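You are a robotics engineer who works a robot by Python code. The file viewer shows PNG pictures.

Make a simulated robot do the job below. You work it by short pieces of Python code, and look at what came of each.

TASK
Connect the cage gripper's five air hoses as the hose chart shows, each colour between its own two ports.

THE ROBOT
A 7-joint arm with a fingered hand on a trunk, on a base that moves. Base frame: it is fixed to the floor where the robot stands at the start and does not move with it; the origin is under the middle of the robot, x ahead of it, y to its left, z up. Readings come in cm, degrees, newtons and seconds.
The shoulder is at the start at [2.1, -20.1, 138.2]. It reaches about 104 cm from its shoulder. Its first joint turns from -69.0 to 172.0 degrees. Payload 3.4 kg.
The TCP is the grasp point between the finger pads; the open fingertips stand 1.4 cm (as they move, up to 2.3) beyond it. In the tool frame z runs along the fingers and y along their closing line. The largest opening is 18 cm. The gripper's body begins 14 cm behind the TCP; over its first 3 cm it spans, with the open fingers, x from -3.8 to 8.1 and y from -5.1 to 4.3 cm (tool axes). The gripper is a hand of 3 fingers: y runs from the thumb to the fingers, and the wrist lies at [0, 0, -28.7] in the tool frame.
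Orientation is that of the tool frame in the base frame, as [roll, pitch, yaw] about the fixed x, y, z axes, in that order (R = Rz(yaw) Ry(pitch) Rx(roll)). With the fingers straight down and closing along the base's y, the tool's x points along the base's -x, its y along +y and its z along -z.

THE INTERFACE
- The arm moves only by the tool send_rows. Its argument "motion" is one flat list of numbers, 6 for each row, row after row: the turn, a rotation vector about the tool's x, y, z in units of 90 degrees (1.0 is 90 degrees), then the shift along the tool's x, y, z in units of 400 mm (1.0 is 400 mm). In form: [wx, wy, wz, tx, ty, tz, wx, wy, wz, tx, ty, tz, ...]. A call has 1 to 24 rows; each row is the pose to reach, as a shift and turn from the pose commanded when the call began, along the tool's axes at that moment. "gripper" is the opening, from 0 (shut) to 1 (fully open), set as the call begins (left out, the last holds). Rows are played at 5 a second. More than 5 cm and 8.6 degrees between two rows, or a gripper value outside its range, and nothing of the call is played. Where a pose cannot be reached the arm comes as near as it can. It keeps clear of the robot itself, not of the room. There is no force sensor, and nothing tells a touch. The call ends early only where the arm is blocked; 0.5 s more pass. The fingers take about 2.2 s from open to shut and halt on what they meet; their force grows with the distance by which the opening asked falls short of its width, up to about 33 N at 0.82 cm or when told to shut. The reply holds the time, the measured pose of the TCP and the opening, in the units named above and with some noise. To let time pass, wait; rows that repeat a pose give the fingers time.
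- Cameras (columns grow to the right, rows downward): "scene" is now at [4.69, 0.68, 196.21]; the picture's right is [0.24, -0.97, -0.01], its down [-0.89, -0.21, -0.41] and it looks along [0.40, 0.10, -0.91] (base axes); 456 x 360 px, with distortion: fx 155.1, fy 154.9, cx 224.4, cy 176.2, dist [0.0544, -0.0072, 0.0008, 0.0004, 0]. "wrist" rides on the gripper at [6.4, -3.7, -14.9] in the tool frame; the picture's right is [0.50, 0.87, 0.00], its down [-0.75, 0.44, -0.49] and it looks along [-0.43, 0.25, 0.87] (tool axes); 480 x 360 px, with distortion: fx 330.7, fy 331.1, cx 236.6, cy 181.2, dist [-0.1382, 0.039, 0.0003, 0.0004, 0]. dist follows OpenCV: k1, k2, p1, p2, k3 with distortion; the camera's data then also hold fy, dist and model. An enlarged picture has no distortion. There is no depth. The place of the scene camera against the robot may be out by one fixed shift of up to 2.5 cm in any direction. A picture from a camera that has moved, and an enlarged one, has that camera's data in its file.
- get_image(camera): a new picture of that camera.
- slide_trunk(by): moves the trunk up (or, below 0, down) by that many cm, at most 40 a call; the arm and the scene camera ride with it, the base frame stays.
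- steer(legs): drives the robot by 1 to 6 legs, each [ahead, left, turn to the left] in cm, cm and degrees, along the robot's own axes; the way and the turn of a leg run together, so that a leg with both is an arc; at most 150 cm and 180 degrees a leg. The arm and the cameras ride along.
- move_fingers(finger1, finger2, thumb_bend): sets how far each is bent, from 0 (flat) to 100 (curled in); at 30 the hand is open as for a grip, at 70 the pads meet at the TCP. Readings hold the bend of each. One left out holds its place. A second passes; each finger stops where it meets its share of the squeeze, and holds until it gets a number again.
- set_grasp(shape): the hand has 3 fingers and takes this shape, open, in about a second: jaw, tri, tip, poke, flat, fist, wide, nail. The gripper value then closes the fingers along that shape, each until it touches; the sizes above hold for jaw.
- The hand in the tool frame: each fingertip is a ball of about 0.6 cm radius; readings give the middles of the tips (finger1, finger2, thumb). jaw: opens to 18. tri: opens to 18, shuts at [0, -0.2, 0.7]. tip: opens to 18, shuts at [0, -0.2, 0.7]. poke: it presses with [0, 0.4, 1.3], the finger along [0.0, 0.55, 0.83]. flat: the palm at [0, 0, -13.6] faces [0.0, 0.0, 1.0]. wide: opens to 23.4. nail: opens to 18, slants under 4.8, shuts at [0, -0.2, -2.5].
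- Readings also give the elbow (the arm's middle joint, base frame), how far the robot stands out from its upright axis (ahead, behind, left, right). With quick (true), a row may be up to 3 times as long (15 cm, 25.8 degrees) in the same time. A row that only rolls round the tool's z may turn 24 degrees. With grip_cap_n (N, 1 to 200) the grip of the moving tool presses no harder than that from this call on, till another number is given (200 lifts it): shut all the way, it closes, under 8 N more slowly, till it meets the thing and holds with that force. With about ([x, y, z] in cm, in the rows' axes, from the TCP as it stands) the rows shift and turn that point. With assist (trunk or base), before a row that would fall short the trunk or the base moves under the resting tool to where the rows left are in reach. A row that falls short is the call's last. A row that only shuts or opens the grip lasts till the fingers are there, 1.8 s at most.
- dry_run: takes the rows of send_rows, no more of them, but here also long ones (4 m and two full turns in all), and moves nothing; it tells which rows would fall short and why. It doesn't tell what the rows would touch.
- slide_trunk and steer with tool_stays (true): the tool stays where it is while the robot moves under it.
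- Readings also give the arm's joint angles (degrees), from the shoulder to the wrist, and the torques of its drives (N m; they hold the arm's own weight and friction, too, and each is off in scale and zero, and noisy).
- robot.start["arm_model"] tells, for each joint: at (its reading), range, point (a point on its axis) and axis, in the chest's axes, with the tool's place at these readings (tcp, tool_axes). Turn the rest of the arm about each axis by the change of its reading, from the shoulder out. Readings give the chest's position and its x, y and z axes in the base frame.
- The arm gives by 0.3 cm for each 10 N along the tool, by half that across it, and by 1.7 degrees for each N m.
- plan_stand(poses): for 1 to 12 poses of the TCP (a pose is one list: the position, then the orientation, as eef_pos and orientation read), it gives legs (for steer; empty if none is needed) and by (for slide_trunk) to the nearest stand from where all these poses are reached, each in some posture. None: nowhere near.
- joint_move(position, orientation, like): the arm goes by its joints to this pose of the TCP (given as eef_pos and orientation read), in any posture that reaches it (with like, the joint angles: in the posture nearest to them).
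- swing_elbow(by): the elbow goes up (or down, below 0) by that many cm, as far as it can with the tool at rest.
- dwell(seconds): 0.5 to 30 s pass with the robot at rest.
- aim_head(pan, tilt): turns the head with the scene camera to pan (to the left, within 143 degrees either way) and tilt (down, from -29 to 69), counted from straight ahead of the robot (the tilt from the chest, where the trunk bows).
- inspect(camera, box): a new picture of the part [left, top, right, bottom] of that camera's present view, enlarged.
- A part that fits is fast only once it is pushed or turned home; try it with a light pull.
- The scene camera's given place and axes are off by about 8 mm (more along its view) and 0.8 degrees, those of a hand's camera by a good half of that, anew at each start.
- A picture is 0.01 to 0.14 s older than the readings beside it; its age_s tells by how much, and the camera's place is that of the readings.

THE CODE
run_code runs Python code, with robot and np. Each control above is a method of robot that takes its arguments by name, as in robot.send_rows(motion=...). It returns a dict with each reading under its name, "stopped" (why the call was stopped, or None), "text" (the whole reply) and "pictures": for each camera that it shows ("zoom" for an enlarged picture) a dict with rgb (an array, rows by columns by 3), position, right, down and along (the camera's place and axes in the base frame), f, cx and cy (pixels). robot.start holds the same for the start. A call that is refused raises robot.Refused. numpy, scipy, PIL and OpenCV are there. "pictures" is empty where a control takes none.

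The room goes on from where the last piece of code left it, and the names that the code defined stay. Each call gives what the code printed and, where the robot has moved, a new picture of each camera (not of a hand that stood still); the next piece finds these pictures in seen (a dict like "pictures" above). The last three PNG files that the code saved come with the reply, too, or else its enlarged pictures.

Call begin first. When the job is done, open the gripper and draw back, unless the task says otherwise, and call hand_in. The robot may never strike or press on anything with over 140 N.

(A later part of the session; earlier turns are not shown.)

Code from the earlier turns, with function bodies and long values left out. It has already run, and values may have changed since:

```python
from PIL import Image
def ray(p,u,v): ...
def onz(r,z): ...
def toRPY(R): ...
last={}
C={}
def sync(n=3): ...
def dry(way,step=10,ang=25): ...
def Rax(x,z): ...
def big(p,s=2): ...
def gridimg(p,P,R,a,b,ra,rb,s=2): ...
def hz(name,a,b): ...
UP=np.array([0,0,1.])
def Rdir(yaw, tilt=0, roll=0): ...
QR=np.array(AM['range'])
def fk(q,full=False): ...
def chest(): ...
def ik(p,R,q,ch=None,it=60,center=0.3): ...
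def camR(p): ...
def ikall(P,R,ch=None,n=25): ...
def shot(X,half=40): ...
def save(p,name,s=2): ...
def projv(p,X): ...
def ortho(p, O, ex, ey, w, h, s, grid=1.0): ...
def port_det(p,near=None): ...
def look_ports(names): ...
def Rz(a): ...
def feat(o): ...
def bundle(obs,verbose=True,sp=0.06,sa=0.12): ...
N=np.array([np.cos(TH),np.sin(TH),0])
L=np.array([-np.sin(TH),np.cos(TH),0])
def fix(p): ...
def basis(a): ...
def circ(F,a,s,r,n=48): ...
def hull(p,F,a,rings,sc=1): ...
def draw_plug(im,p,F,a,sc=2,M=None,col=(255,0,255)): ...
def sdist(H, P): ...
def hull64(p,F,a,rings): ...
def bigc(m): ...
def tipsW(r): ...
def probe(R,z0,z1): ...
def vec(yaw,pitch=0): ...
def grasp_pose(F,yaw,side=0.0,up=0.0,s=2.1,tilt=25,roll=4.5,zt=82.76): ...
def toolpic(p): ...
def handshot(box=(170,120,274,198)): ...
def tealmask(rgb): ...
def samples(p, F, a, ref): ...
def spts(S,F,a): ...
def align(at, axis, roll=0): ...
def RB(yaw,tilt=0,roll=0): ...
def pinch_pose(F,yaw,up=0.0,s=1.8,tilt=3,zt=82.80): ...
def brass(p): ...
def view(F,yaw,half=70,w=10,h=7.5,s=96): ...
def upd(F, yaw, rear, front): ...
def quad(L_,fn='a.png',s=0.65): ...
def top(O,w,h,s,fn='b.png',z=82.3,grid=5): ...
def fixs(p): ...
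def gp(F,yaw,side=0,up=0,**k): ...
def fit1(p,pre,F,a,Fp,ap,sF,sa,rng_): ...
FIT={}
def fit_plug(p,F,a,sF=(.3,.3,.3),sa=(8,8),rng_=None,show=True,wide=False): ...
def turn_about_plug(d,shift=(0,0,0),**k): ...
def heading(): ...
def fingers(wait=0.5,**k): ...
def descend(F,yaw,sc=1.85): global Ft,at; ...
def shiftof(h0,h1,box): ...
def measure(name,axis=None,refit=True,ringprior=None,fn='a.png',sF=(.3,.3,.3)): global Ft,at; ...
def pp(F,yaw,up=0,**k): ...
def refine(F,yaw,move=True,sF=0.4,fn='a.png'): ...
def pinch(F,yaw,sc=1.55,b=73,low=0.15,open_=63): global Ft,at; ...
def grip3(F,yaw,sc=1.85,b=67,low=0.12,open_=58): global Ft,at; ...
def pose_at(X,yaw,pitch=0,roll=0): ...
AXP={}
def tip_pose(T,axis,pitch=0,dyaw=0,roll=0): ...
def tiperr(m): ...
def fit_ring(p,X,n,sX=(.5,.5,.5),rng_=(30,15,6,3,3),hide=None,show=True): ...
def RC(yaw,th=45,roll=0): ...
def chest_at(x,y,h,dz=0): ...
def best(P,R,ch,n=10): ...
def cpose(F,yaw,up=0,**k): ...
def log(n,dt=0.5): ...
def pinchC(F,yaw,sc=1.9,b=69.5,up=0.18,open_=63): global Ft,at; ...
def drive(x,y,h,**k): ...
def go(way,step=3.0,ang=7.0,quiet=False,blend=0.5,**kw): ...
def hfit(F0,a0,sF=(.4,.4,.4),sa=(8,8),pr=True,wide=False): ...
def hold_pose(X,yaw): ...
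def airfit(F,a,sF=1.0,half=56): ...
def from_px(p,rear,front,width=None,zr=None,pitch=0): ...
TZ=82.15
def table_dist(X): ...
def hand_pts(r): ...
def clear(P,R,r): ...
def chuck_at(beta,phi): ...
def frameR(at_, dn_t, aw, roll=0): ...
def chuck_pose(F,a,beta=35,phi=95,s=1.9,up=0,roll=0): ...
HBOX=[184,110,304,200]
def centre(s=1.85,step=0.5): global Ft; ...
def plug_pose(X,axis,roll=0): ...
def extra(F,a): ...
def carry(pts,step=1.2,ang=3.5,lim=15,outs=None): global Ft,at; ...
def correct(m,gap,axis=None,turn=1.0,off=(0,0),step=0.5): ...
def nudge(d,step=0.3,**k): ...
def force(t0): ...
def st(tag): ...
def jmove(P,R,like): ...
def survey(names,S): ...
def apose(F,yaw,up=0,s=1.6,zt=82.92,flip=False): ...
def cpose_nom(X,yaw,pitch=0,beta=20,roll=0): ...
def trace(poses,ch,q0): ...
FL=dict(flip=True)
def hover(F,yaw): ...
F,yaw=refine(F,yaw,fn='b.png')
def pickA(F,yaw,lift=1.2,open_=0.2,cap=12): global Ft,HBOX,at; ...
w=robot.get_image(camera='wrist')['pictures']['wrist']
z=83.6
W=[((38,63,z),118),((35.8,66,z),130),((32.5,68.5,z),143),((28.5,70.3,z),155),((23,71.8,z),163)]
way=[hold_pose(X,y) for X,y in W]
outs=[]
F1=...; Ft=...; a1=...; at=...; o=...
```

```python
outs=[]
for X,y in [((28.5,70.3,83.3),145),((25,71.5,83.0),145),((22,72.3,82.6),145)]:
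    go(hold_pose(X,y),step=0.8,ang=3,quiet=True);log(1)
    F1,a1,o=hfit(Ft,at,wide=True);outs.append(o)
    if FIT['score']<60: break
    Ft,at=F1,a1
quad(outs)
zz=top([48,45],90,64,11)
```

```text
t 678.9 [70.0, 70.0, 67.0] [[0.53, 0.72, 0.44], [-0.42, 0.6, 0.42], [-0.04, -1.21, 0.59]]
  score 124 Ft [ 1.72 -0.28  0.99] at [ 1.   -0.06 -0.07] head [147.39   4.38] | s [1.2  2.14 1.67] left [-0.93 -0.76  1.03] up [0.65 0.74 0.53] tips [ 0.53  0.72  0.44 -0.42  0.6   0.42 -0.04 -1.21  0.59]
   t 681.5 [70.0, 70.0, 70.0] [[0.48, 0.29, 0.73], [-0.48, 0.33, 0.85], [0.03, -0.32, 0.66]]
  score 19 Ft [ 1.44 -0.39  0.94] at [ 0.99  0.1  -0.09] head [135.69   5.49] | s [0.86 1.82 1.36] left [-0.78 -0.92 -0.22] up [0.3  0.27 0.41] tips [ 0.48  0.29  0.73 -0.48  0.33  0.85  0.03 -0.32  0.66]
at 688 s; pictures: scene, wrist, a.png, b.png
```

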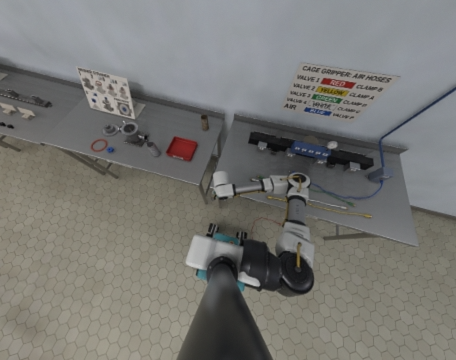

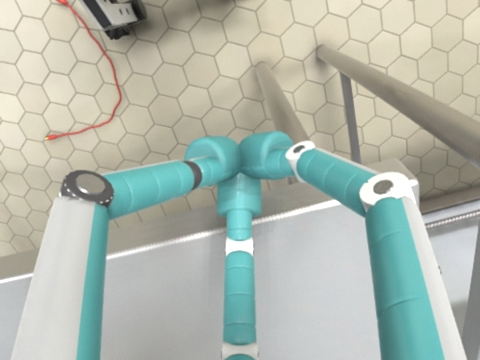

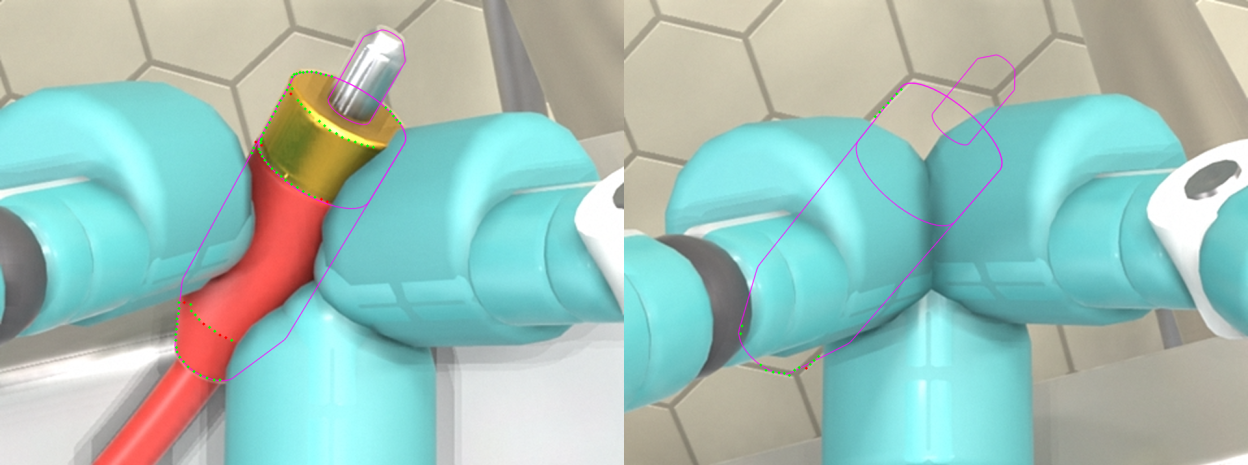

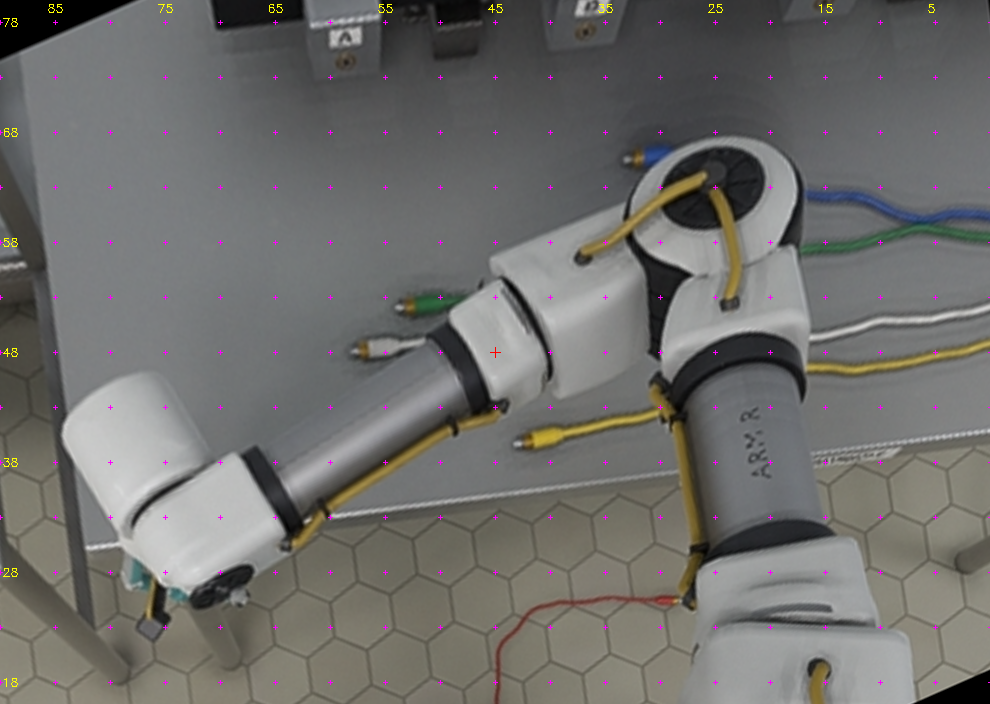

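```python
go((C['p']+UP*8,C['R']),gripper=0.3,quiet=True)
r=robot.dwell(seconds=0.5);last.update(r);print(r['text'])
p=robot.get_image(camera='scene')['pictures']['scene']
z=robot.inspect(camera='scene',box=[190,190,330,300])['pictures']['zoom'];save(z,'b.png',2)
w=robot.get_image(camera='wrist')['pictures']['wrist'];save(w,'a.png',2)
```

```text
t: 689.6
eef_pos: [26.69, 70.97, 91.95]
orientation: [179.8, -0.2, 141.7]
grip_width: 5.34
shape: jaw
bend: [58.0, 58.0, 58.0]
fingertips: [[2.87, 1.66, 0.64], [-2.88, 1.64, 0.6], [0.05, -3.36, 0.82]]
joint angles: [80.6, 13.5, -96.1, 126.7, 76.6, -89.3, 72.3]
joint torques: [18.4, -0.34, 7.73, 0.4, -0.92, 0.04, -0.2]
elbow: [37.91, 36.13, 122.04]
trunk travel left (down, up): [-39.7, 14.5]
robot x, y, heading: [-6.29, 54.59, 10.0]
stands out: [47.9, 28.4, 26.8, 33.4]
chest position: [-5.25, 54.38, 129.1]
chest axes: [[0.9843, 0.1753, -0.0185], [-0.1753, 0.9845, 0.0021], [0.0186, 0.0012, 0.9998]]
head pan, tilt: [13.7, 65.7]
at 690 s; pictures: scene, wrist, b.png, a.png
```

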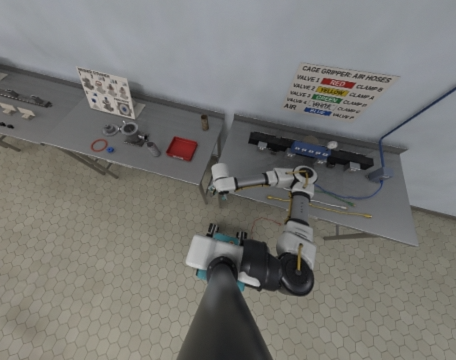

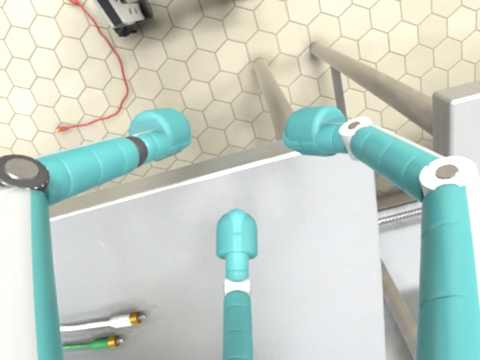

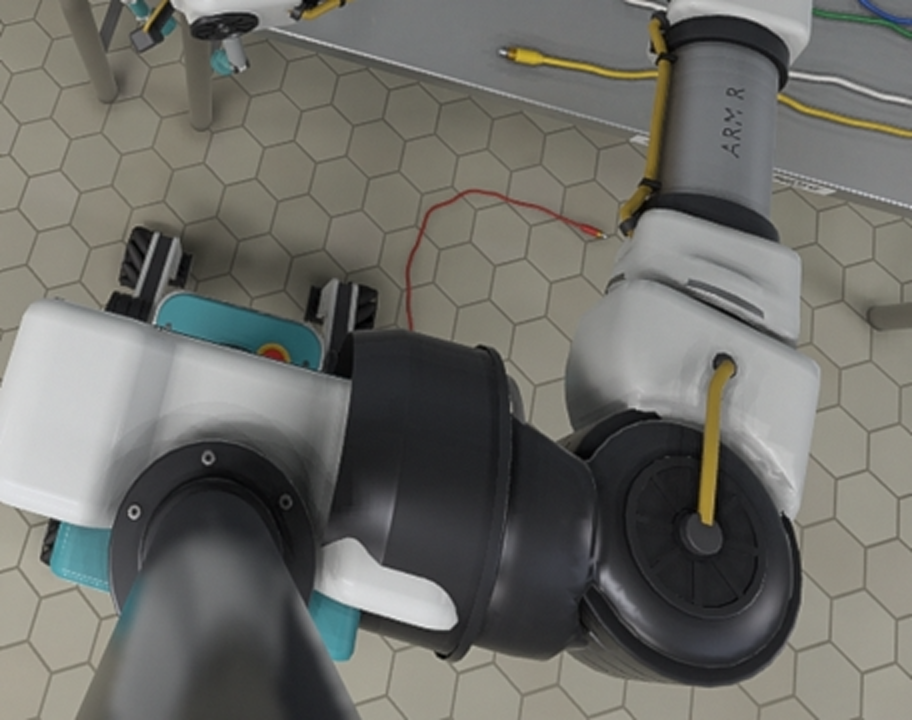

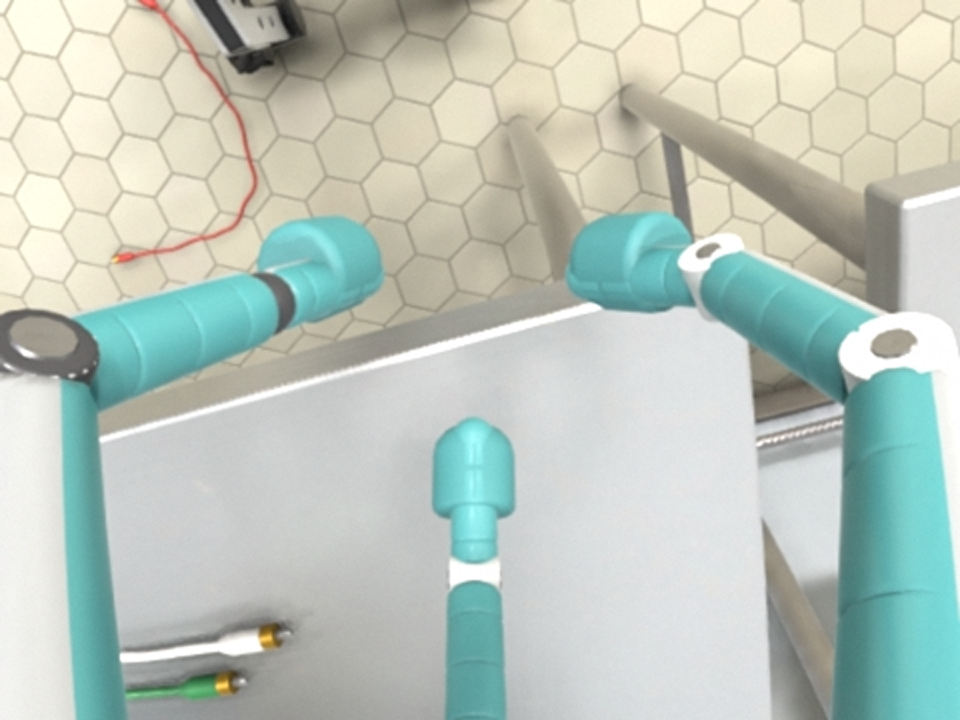

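```python
go((C['p']+np.array([0,0,4]),Rdir(170+180,0)),quiet=True)
robot.dwell(seconds=0.5)
w=fix(robot.get_image(camera='wrist')['pictures']['wrist'])
im1=ortho(w,[10,30,0.3],[0,-1,0],[1,0,0],120,100,7,grid=10)
im2=ortho(z,[10,30,0.3],[0,-1,0],[1,0,0],120,100,7,grid=10)
Image.fromarray(np.hstack([im1,im2])).save('a.png')
```

```text
at 692 s; pictures: scene, wrist, a.png
```

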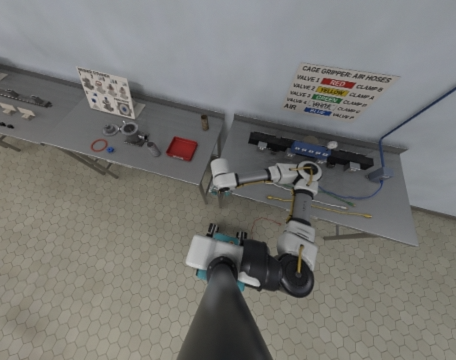

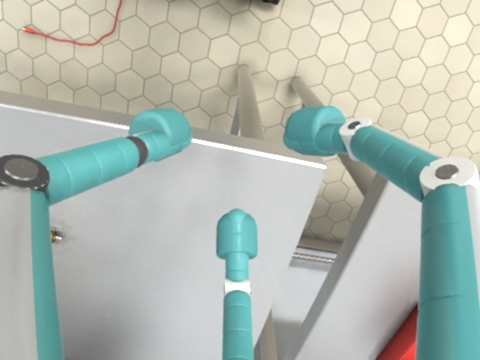

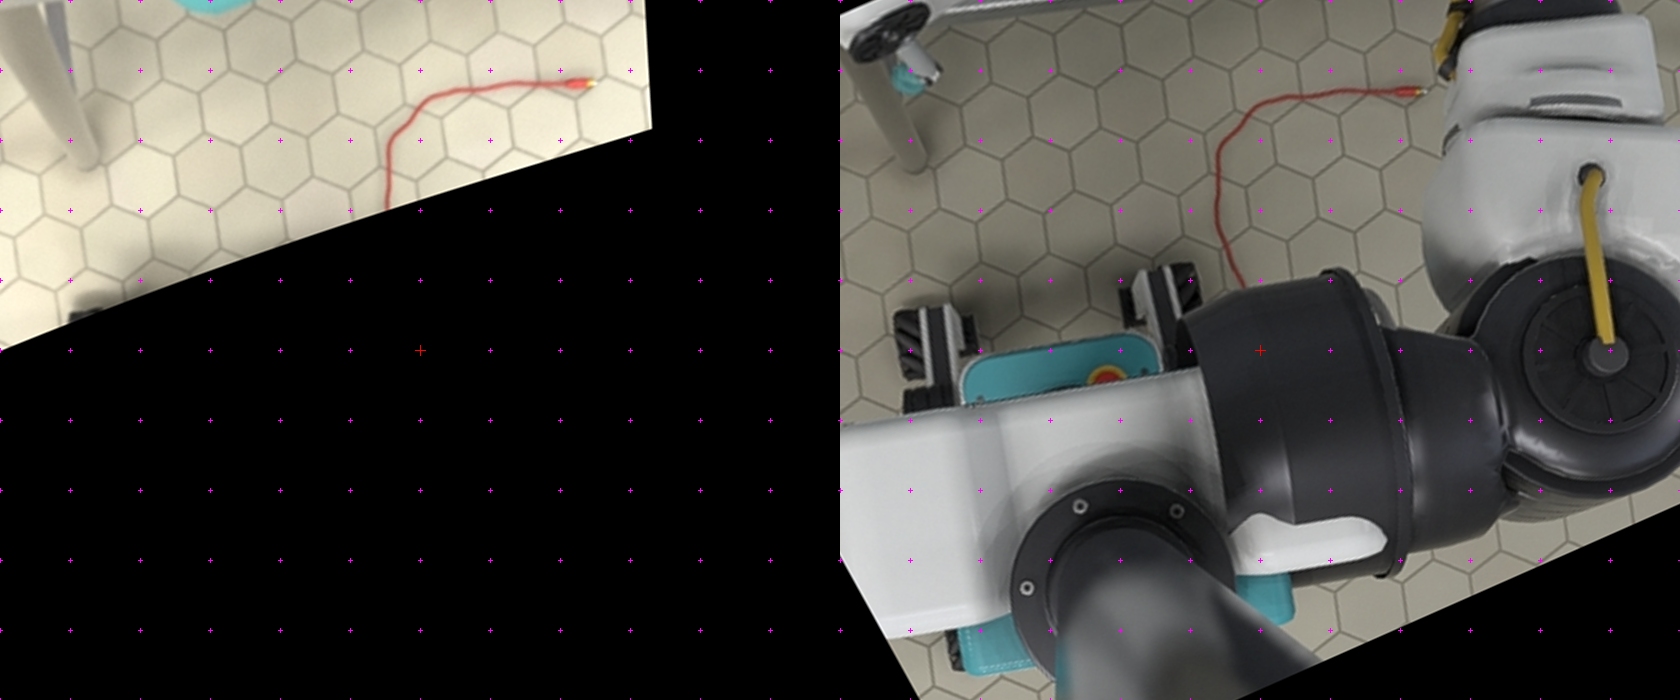

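```python
way=(np.array([27,66,96.]),Rdir(105+180,0));print(dry(way))
go(way,quiet=True)
robot.dwell(seconds=0.5)
w=fix(robot.get_image(camera='wrist')['pictures']['wrist'])
im1=ortho(w,[10,30,0.3],[0,-1,0],[1,0,0],120,100,7,grid=10)
Image.fromarray(np.hstack([im1,big(w)[:700]])).save('a.png')
```

```text
every row is in reach
fingertips at the last pose, as now bent (base frame): [[27.8, 69.2, 95.3], [29.3, 63.6, 95.3], [23.7, 65.1, 95.2]]
at 695 s; pictures: scene, wrist, a.png
```

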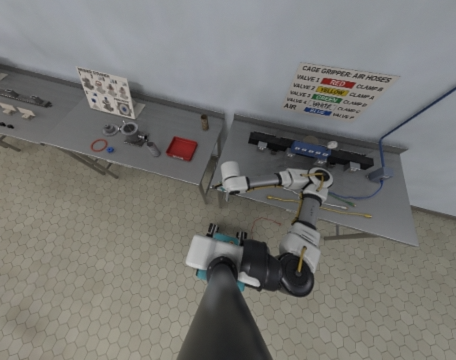

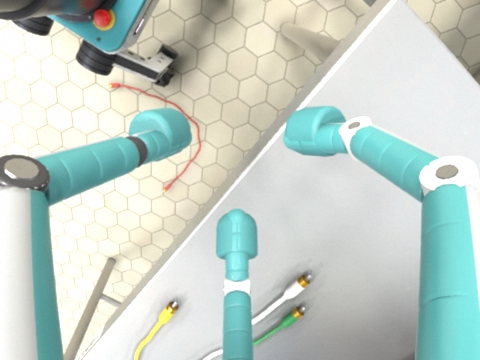

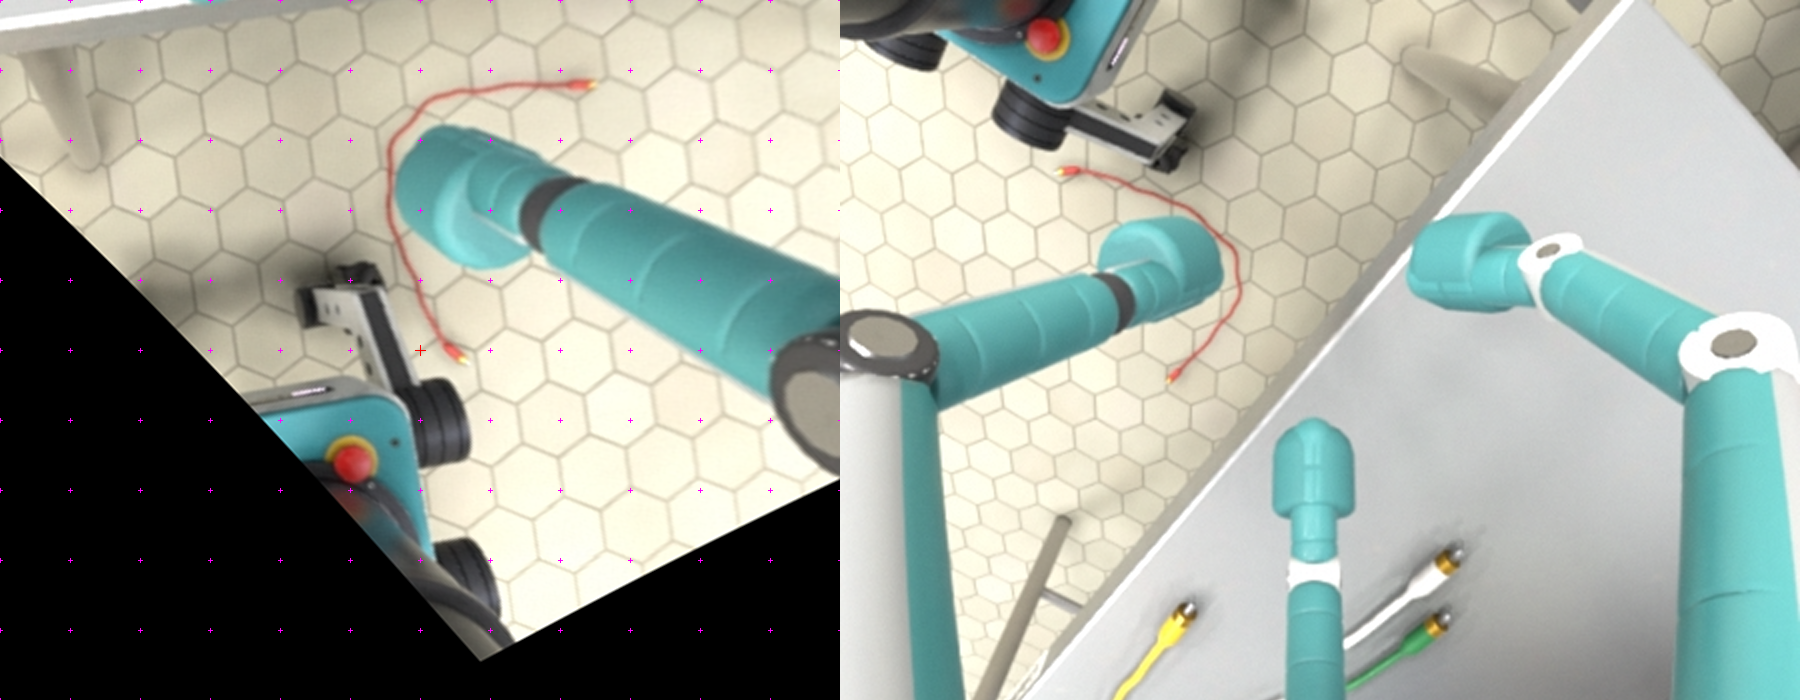

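```python
r=robot.aim_head(pan=140,tilt=45);save(r['pictures']['scene'],'b.png',2)
robot.aim_head(pan=0,tilt=65)
for yaw in(-132,48):
    R=Rdir(yaw,0);print(yaw,{k:v for k,v in robot.plan_stand(poses=[[9.5,25,-1.5+2]+[float(x) for x in toRPY(R)],[9.5,25,25]+[float(x) for x in toRPY(R)]]).items() if k!='pictures'})
r=robot.set_grasp(shape='nail');print(r['fingertips'],r['bend'],r['grip_width'])
outs=[]
for g in(0.3,0.2,0.14,0.08,0):
    robot.send_rows(motion=[0]*6,gripper=g);r=robot.dwell(seconds=1);print(g,r['fingertips'],r['bend'],r['grip_width'])
    outs.append(robot.get_image(camera='wrist')['pictures']['wrist']['rgb'])
quad([outs[1],outs[2],outs[3],outs[4]],s=1.3)
```

```text
Traceback (most recent call last):
  File "code97", line 2, in <module>
    r=robot.aim_head(pan=140,tilt=45);save(r['pictures']['scene'],'b.png',2)
                                           ~~~~~~~~~~~~~^^^^^^^^^
KeyError: 'scene'
at 697 s; pictures: scene, wrist
```

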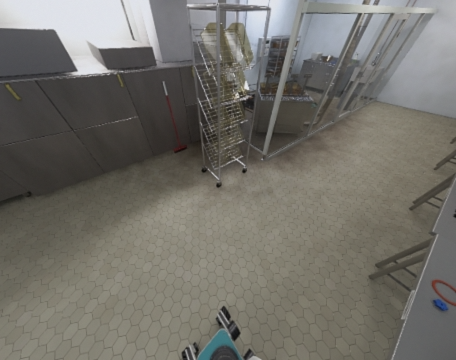

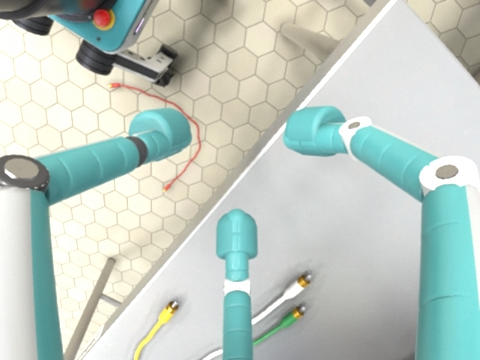

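```python
robot.aim_head(pan=0,tilt=65)
for yaw in(-132,48):
    R=Rdir(yaw,0);print(yaw,robot.plan_stand(poses=[[9.5,25,1]+[float(x) for x in toRPY(R)],[9.5,25,25]+[float(x) for x in toRPY(R)]])['text'])
r=robot.set_grasp(shape='nail');print(r['fingertips'],r['bend'],r['grip_width'])
outs=[]
for g in(0.3,0.2,0.14,0.08,0):
    robot.send_rows(motion=[0]*6,gripper=g);r=robot.dwell(seconds=1);print(g,r['fingertips'],r['bend'],r['grip_width'])
    outs.append(robot.get_image(camera='wrist')['pictures']['wrist']['rgb'])
quad([outs[1],outs[2],outs[3],outs[4]],s=1.3)
```

```text
-132 legs: []
by: -30.0
48 legs: []
by: -30.0
[[8.3, 4.84, 0.81], [-8.18, 4.72, 0.78], [0.0, -9.6, 0.69]] [30.0, 31.0, 30.0] 17.99
0.3 [[2.93, 1.61, -1.7], [-2.92, 1.65, -1.74], [0.0, -3.26, -1.55]] [61.0, 61.0, 48.0] 5.4
0.2 [[2.05, 1.22, -2.55], [-2.1, 1.24, -2.59], [0.0, -2.56, -2.57]] [67.0, 67.0, 48.0] 3.63
0.14 [[1.62, 0.99, -2.39], [-1.69, 1.02, -2.41], [-0.01, -1.87, -2.38]] [70.0, 70.0, 48.0] 2.42
0.08 [[1.05, 0.58, -2.43], [-1.11, 0.64, -2.5], [0.05, -1.35, -2.58]] [72.0, 72.0, 48.0] 1.37
0 [[0.45, 0.27, -2.46], [-0.53, 0.31, -2.55], [-0.02, -0.42, -2.55]] [75.0, 75.0, 50.0] 0.0
at 712 s; pictures: scene, wrist, a.png
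```

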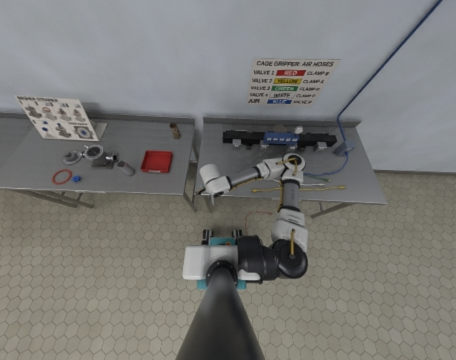

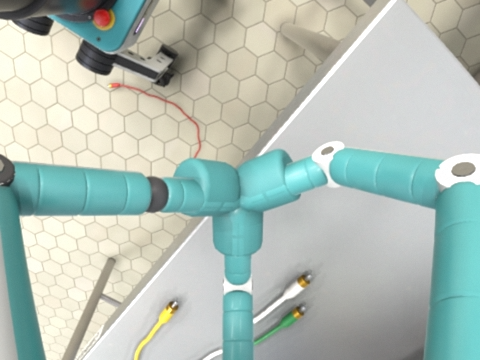

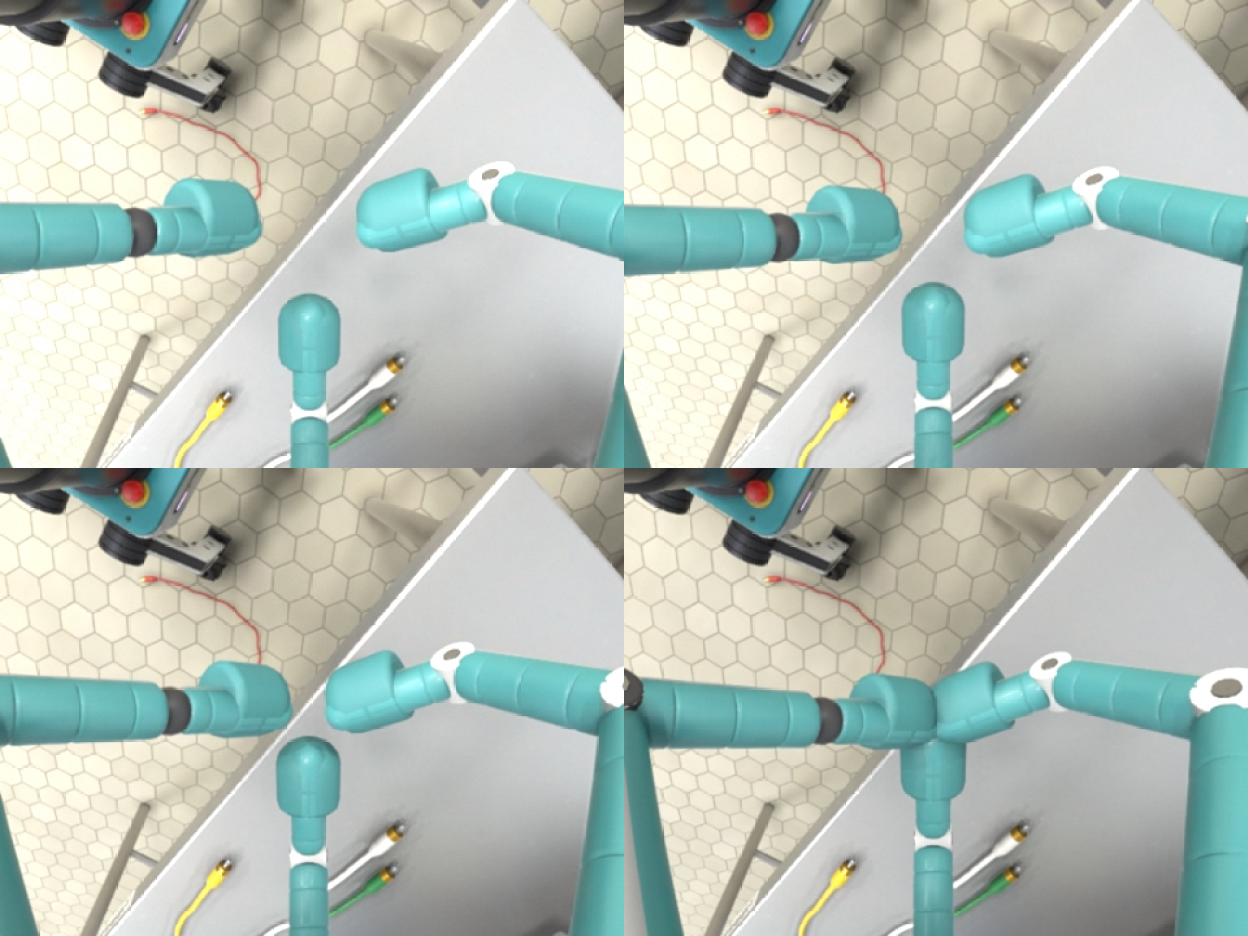

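```python
robot.send_rows(motion=[0]*6,gripper=0.2)
r=robot.steer(legs=[[-45,0,0]]);last.update(r);print(r['robot x, y, heading'],r['stopped'],r['eef_pos']);sync(1)
r=robot.slide_trunk(by=-20);last.update(r);print(r['text']);sync(1)
```

```text
[-50.1, 46.64, 10.7] None [-17.7, 58.12, 96.14]
t: 719.5
eef_pos: [-17.33, 58.17, 76.14]
orientation: [-179.5, 0.0, 105.4]
grip_width: 3.54
shape: nail
bend: [67.0, 67.0, 48.0]
fingertips: [[2.18, 1.18, -2.53], [-2.1, 1.23, -2.46], [-0.06, -2.44, -2.49]]
joint angles: [82.5, 18.2, -84.0, 141.1, 79.1, -103.7, 115.8]
joint torques: [16.24, 0.53, 6.89, 0.38, -0.81, 0.09, -0.19]
elbow: [-2.15, 25.62, 97.01]
trunk travel left (down, up): [-19.6, 34.6]
robot x, y, heading: [-50.1, 46.65, 10.7]
stands out: [52.0, 28.7, 26.8, 36.9]
chest position: [-44.2, 47.34, 109.27]
chest axes: [[0.9639, 0.18, -0.1964], [-0.1832, 0.9831, 0.0023], [0.1935, 0.0338, 0.9805]]
head pan, tilt: [0.0, 64.9]
at 720 s; pictures: scene, wrist
```

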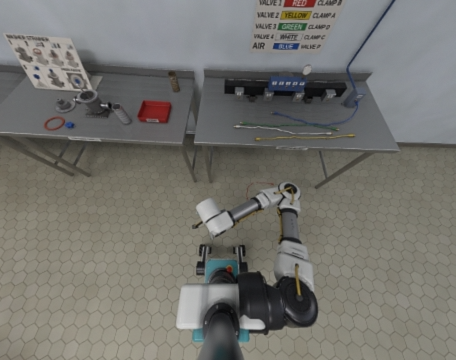

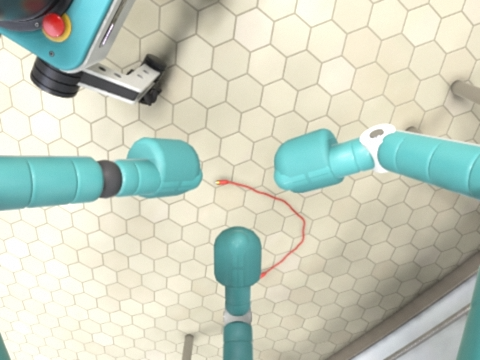

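```python
print(QR.T)
way=(np.array([-5,35,62.]),Rdir(160+180,0));print(dry(way));go(way)
r=robot.steer(legs=[[12,0,0]]);last.update(r);print(r['robot x, y, heading'],r['stopped'],r['eef_pos']);sync(1)
r=robot.slide_trunk(by=-18);last.update(r);print(r['text']);sync(1)
Fx=np.array([8.7,24,0.69])
for h in(48,228):
    print(h,[best(np.array([10,25,z_]),Rdir(h+180,0),chest()) for z_ in (-2,30)])
```

```text
[[ -66.  -23. -147.    2. -164. -115. -172.]
 [ 170.  147.  147.  144.  164.  115.  172.]]
would fall short: row 1, 2 (row 1: joint 4, 6 at its end (1 is at the shoulder); short by 2.1 cm and 4.0 degrees; another posture of the arm reaches the last pose; with assist the robot looks for a place from which the rows are in reach)
fingertips at the last pose, as now bent (base frame): [[-6.7, 36.7, 64.5], [-2.7, 35.3, 64.5], [-5.9, 32.6, 64.5]]
STOP None [-8.87 15.89  9.99] [ -0.4    1.12 -38.39]
t: 724.1
eef_pos: [-13.87, 50.89, 71.99]
orientation: [-179.0, -0.6, 121.6]
grip_width: 3.59
shape: nail
bend: [67.0, 67.0, 48.0]
fingertips: [[2.18, 1.18, -2.53], [-2.1, 1.23, -2.46], [-0.06, -2.44, -2.49]]
joint angles: [159.9, -23.5, -147.6, 143.0, 130.7, 1.3, 67.5]
joint torques: [12.52, 10.03, -1.3, -3.19, -0.11, -0.02, -0.07]
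elbow: [-22.06, 48.53, 136.76]
out of reach, approached as far as the arm can: row 4 (row 4: joint 2, 3 at its end (1 is at the shoulder); short by 3.1 cm and 6.0 degrees)
joints allow a turn about the tool's z of: [130.0, -230.0]
trunk travel left (down, up): [-19.6, 34.6]
robot x, y, heading: [-50.1, 46.61, 10.7]
stands out: [44.6, 28.7, 26.8, 28.1]
chest position: [-44.13, 47.39, 108.93]
chest axes: [[0.9628, 0.1798, -0.2019], [-0.1831, 0.9831, 0.0021], [0.19
Traceback (most recent call last):
  File "code100", line 3, in <module>
    way=(np.array([-5,35,62.]),Rdir(160+180,0));print(dry(way));go(way)
                                                                ~~^^^^^
  File "code68", line 11, in go
    print('STOP',r['stopped'],e,np.degrees(ea)); print(r['text'][:800]); sync(1); raise RuntimeError('move ended short')
                                                                                  ^^^^^^^^^^^^^^^^^^^^^^^^^^^^^^^^^^^^^^
RuntimeError: move ended short
at 725 s; pictures: scene, wrist
```

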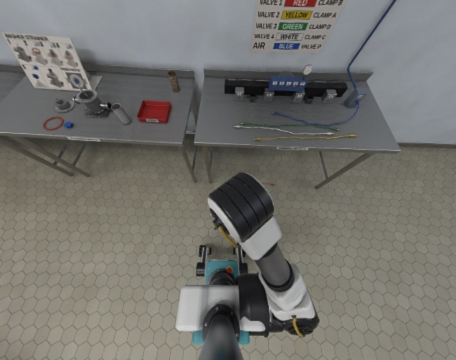

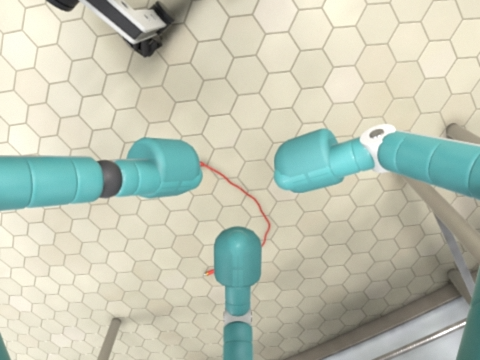

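```python
def gd(way,**k):
    t=dry(way)
    if not t.startswith('every row'): print(t);raise RuntimeError('dry run failed')
    return go(way,**k)
for h in(48,228):
    print(h,[best(np.array([10,25,z_]),Rdir(h+180,0),chest(),14) for z_ in (30,50)])
```

```text
48 [[([36, 29, -51, 60, 43, -62, 76], 52, 78), ([54, 34, -87, 39, -97, 45, -121], 37, 84), ([34, -3, 45, 55, 162, 70, -163], 2, 74)], [([74, 55, -94, 78, -101, 60, -100], 53, 97), ([55, 55, -75, 100, 60, -71, 98], 44, 92)]]
228 [[([47, 35, -79, 62, 58, -52, -94], 58, 82), ([57, 34, -95, 39, -91, 43, 59], 37, 85), ([50, -15, 87, 61, 133, 59, -4], 8, 79)], [([70, 55, -89, 78, -104, 62, 79], 53, 96), ([59, 56, -80, 100, 62, -69, -80], 44, 93)]]
at 725 s; pictures: none, as the robot has not moved
```

```python
jmove(np.array([2,25,55.]),Rdir(228+180,0),[59,56,-80,100,62,-69,-80])
r=robot.steer(legs=[[10,0,0]]);last.update(r);print(r['robot x, y, heading'],r['stopped'],r['eef_pos']);sync(1)
gd((np.array([10,25,40.]),C['R']))
r=robot.slide_trunk(by=-17);last.update(r);print(r['text']);sync(1)
```

```text
target q [ 54.  66. -77. 120.  58. -73. -71.] 0.0 24
None [53.6, 65.5, -76.3, 120.9, 57.0, -74.5, -69.6] [-19.71, -2.32, 94.92]
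[-40.36, 48.59, 10.2] None [11.6, 26.79, 54.98]
at [10.05, 24.99, 40.04] err [ 0.05 -0.01  0.04] [0.07 0.07 0.  ] w 3.59 q [43.4, 57.1, -80.6, 102.3, 47.5, -59.8, -72.7]
t: 736.7
eef_pos: [10.1, 24.91, 23.07]
orientation: [179.8, 0.3, -132.5]
grip_width: 3.59
shape: nail
bend: [67.0, 67.0, 48.0]
fingertips: [[2.18, 1.18, -2.53], [-2.1, 1.23, -2.46], [-0.06, -2.44, -2.49]]
joint angles: [39.9, 62.0, -64.2, 113.6, 36.5, -62.0, -70.2]
joint torques: [6.35, 14.06, 4.18, 3.52, -0.85, 0.08, -0.17]
elbow: [-9.69, 0.4, 71.01]
trunk travel left (down, up): [-2.5, 51.7]
robot x, y, heading: [-40.35, 48.59, 10.2]
stands out: [53.4, 28.4, 26.8, 61.2]
chest position: [-25.26, 50.57, 92.1]
chest axes: [[0.846, 0.1583, -0.5091], [-0.1809, 0.9835, 0.0051], [0.5015, 0.0878, 0.8607]]
head pan, tilt: [0.0, 65.0]
at 737 s; pictures: scene, wrist
```

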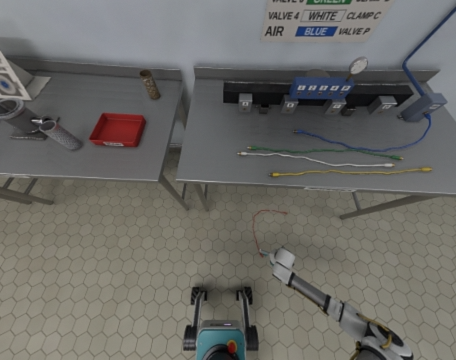

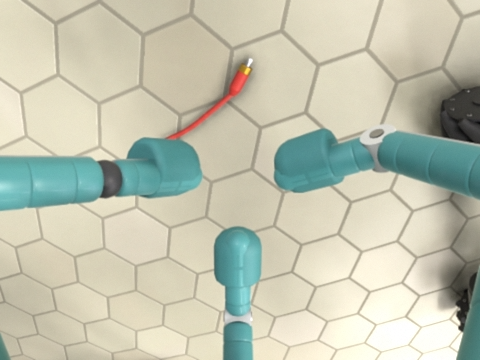

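```python
w=fix(robot.get_image(camera='wrist')['pictures']['wrist'])
A=onz(ray(w,233,96),0.6);B=onz(ray(w,247,67),0.6);print(A,B,np.linalg.norm(A-B))
yaw=np.degrees(np.arctan2(*(B-A)[[1,0]]));F=B
F,yaw=refine(F,yaw,move=False)
def npose(F,yaw,h,s=1.7,flip=True):
    # nail shape: the middle between the tips over the plug, the tips' centres at height h
    R=Rdir(yaw+180*flip,0);M=np.array(F,float)-vec(yaw)*s;M[2]=h
    return M-R@np.array([0,-0.45,-2.5]),R
gd(npose(F,yaw,8))
F,yaw=refine(F,yaw,move=False,fn='b.png')
```

```text
[10.78 27.24  0.6 ] [ 8.6  24.41  0.6 ] 3.5724142928319407
fit: n 208 inl 195 score 250 sd [0.   0.01 0.02] [0.21 0.4 ]
F [ 8.58 24.31  0.58] yaw -130.2 change [-0.02 -0.1  -0.02] -2.6
at [9.44, 25.97, 5.38] err [ 0.1   0.07 -0.12] [0.   0.   0.44] w 3.59 q [40.1, 41.7, -69.3, 78.2, 32.4, -46.2, -80.1]
fit: n 196 inl 166 score 214 sd [0.   0.01 0.02] [0.12 0.26]
F [ 8.59 24.21  0.61] yaw -130.0 change [ 0.01 -0.1   0.03] 0.2
at 740 s; pictures: scene, wrist, a.png, b.png
```

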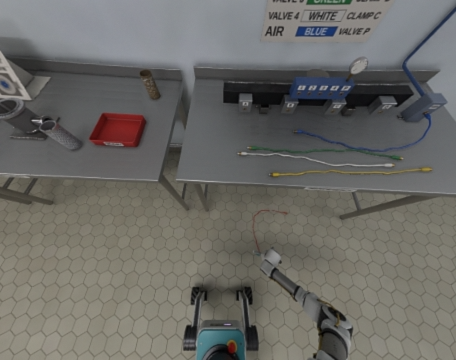

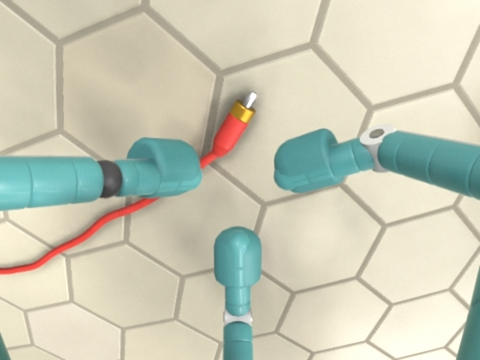

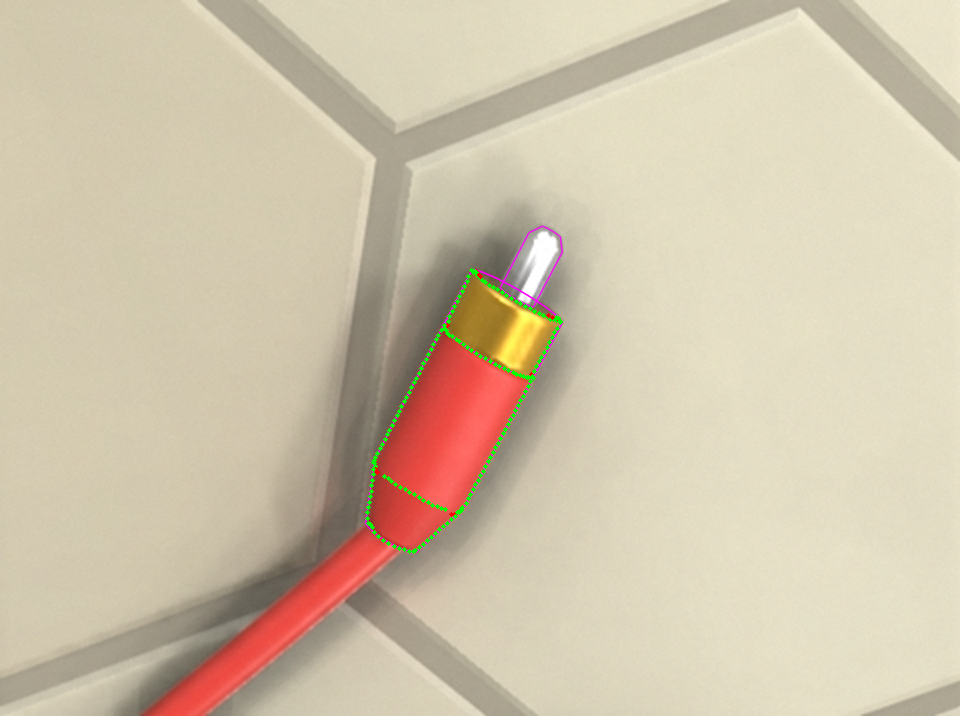

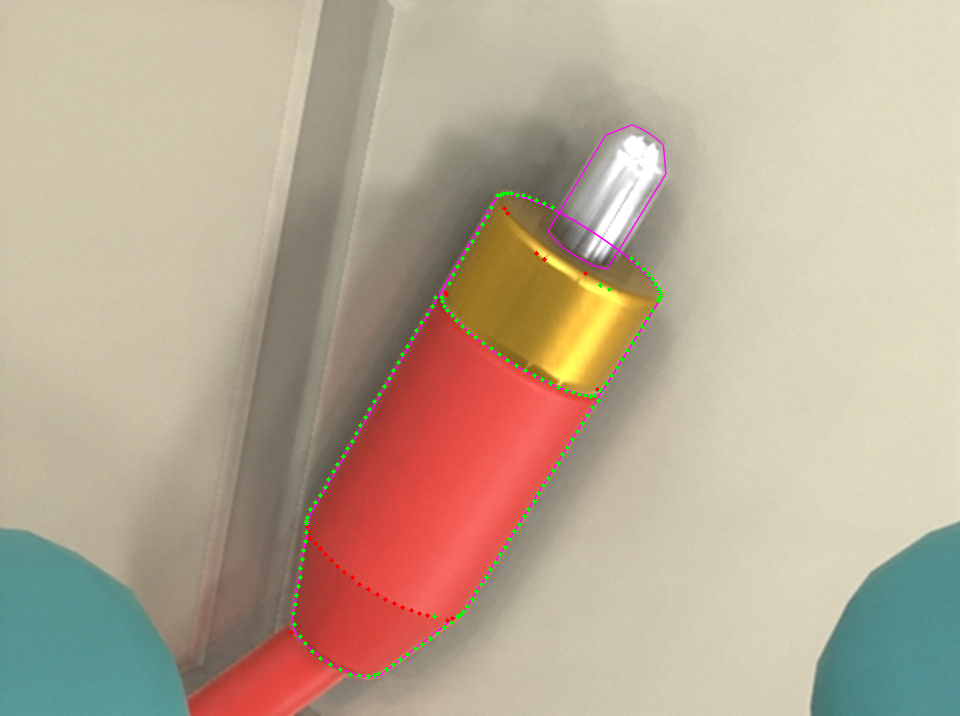

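```python
def npose(F,yaw,h,s=1.55,flip=True):
    R=Rdir(yaw+180*flip,0);M=np.array(F,float)-vec(yaw)*s;M[2]=h
    return M-R@np.array([0,-0.55,-2.5]),R
gd(npose(F,yaw,2.0));robot.dwell(seconds=0.5)
HBOX=[160,130,320,250];AXP.clear()
Ft,at,o0=hfit(C['R'].T@(F-C['p']),C['R'].T@vec(yaw),sF=(.3,.3,.2),sa=(4,1),wide=True)
print('F world',C['p']+C['R']@Ft)
last.update(robot.dwell(seconds=0.5));t0=np.array(last['joint torques'])
for h in(1.2,0.9,0.75,0.6):
    go(npose(F,yaw,h),step=0.3,quiet=True,blend=0);f=st('h %.2f'%h);print(tipsW(last)[:,2])
    if abs(f[2])>3: break
Ft,at,o1=hfit(C['R'].T@(F-C['p']),C['R'].T@vec(yaw),sF=(.3,.3,.2),sa=(4,1),wide=True)
quad([o0,o1])
```

```text
at [9.12, 25.76, -0.46] err [-0.05  0.01  0.04] [0.06 0.08 0.21] w 3.59 q [41.7, 33.3, -71.1, 61.1, 35.4, -38.2, -85.8]
  score 237 Ft [ 1.81 -0.65 -1.34] at [1.   0.01 0.01] head [-130.5    -0.83] | s [-0.37  3.91  1.91] left [-1.82 -1.91  1.78] up [1.2  1.06 1.12] tips [ 2.18  1.18 -2.53 -2.1   1.23 -2.46 -0.06 -2.44 -2.49]
F world [ 8.48 23.95  0.86]
h 1.20 [ 0.34  0.28 -0.51] lag [-0.02 -0.09 -0.03] [[2.18, 1.18, -2.53], [-2.1, 1.23, -2.46], [-0.06, -2.44, -2.49]]
[1.2  1.13 1.15]
h 0.90 [ 0.62 -0.28 -1.86] lag [-0.08  0.06 -0.05] [[2.18, 1.18, -2.53], [-2.1, 1.23, -2.46], [-0.06, -2.44, -2.49]]
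[0.88 0.81 0.83]
h 0.75 [ 0.46  0.19 -4.64] lag [-0.05 -0.06 -0.05] [[2.18, 1.18, -2.53], [-2.1, 1.23, -2.46], [-0.06, -2.44, -2.49]]
[0.73 0.66 0.69]
  score 243 Ft [ 1.7  -0.56 -2.51] at [1.   0.   0.01] head [-130.2    -0.77] | s [-0.48  3.8   1.77] left [-1.74 -1.8   1.87] up [ 0.03 -0.1  -0.04] tips [ 2.18  1.18 -2.53 -2.1   1.23 -2.46 -0.06 -2.44 -2.49]
at 746 s; pictures: scene, wrist, a.png
```

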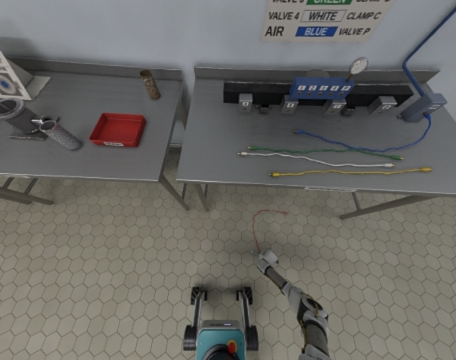

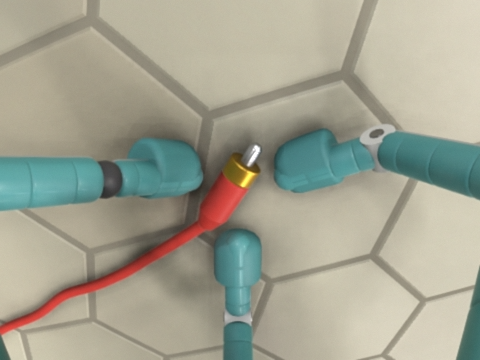

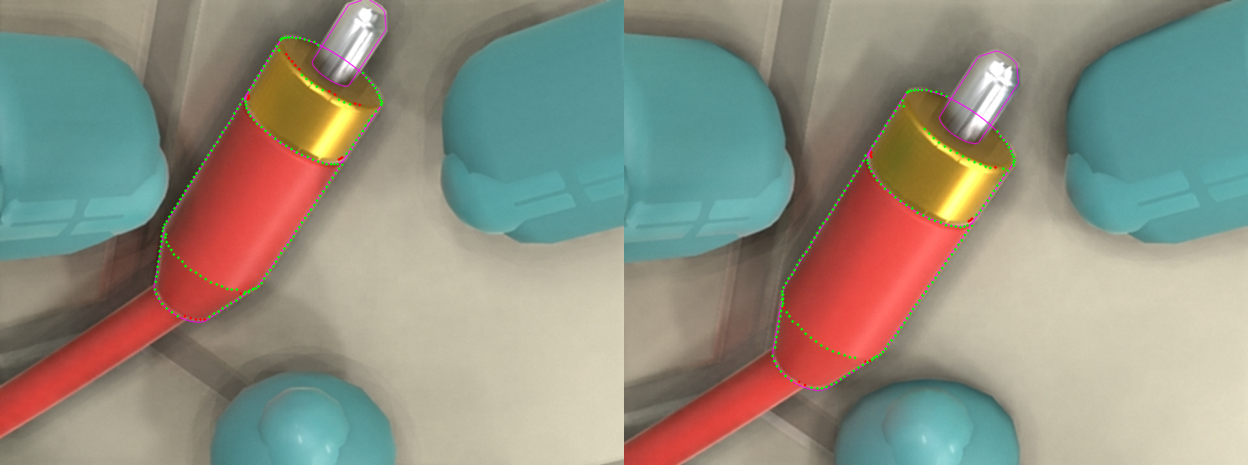

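```python
r=robot.send_rows(motion=[0]*6,gripper=0,grip_cap_n=5);log(5)
Ft,at,o1=hfit(Ft,at,sF=(.3,.3,.3),wide=True)
go((C['p']+UP*1.6,C['R']),step=0.8,quiet=True);log(3)
Ft,at,o2=hfit(Ft,at,sF=(.3,.3,.3),wide=True)
quad([o1,o2])
```

```text
t 748.2 [72.0, 72.0, 48.0] [[1.2, 0.69, -2.45], [-1.17, 0.77, -2.46], [0.02, -1.43, -2.48]]
  score 163 Ft [ 1.77 -0.48 -2.54] at [ 1.   -0.07  0.03] head [-126.27   -1.83] | s [0.64 3.01 1.68] left [-1.13 -1.06  1.06] up [-0.11 -0.18 -0.12] tips [ 1.2   0.69 -2.45 -1.17  0.77 -2.46  0.02 -1.43 -2.48]
   t 753.0 [72.0, 72.0, 48.0] [[1.2, 0.69, -2.45], [-1.17, 0.77, -2.46], [-0.02, -1.47, -2.57]]
  score 160 Ft [ 1.76 -0.46 -2.56] at [ 1.   -0.06  0.04] head [-126.23   -2.28] | s [0.62 2.99 1.71] left [-1.12 -1.04  1.12] up [-0.13 -0.22 -0.06] tips [ 1.2   0.69 -2.45 -1.17  0.77 -2.46 -0.02 -1.47 -2.57]
at 754 s; pictures: scene, wrist, a.png
```

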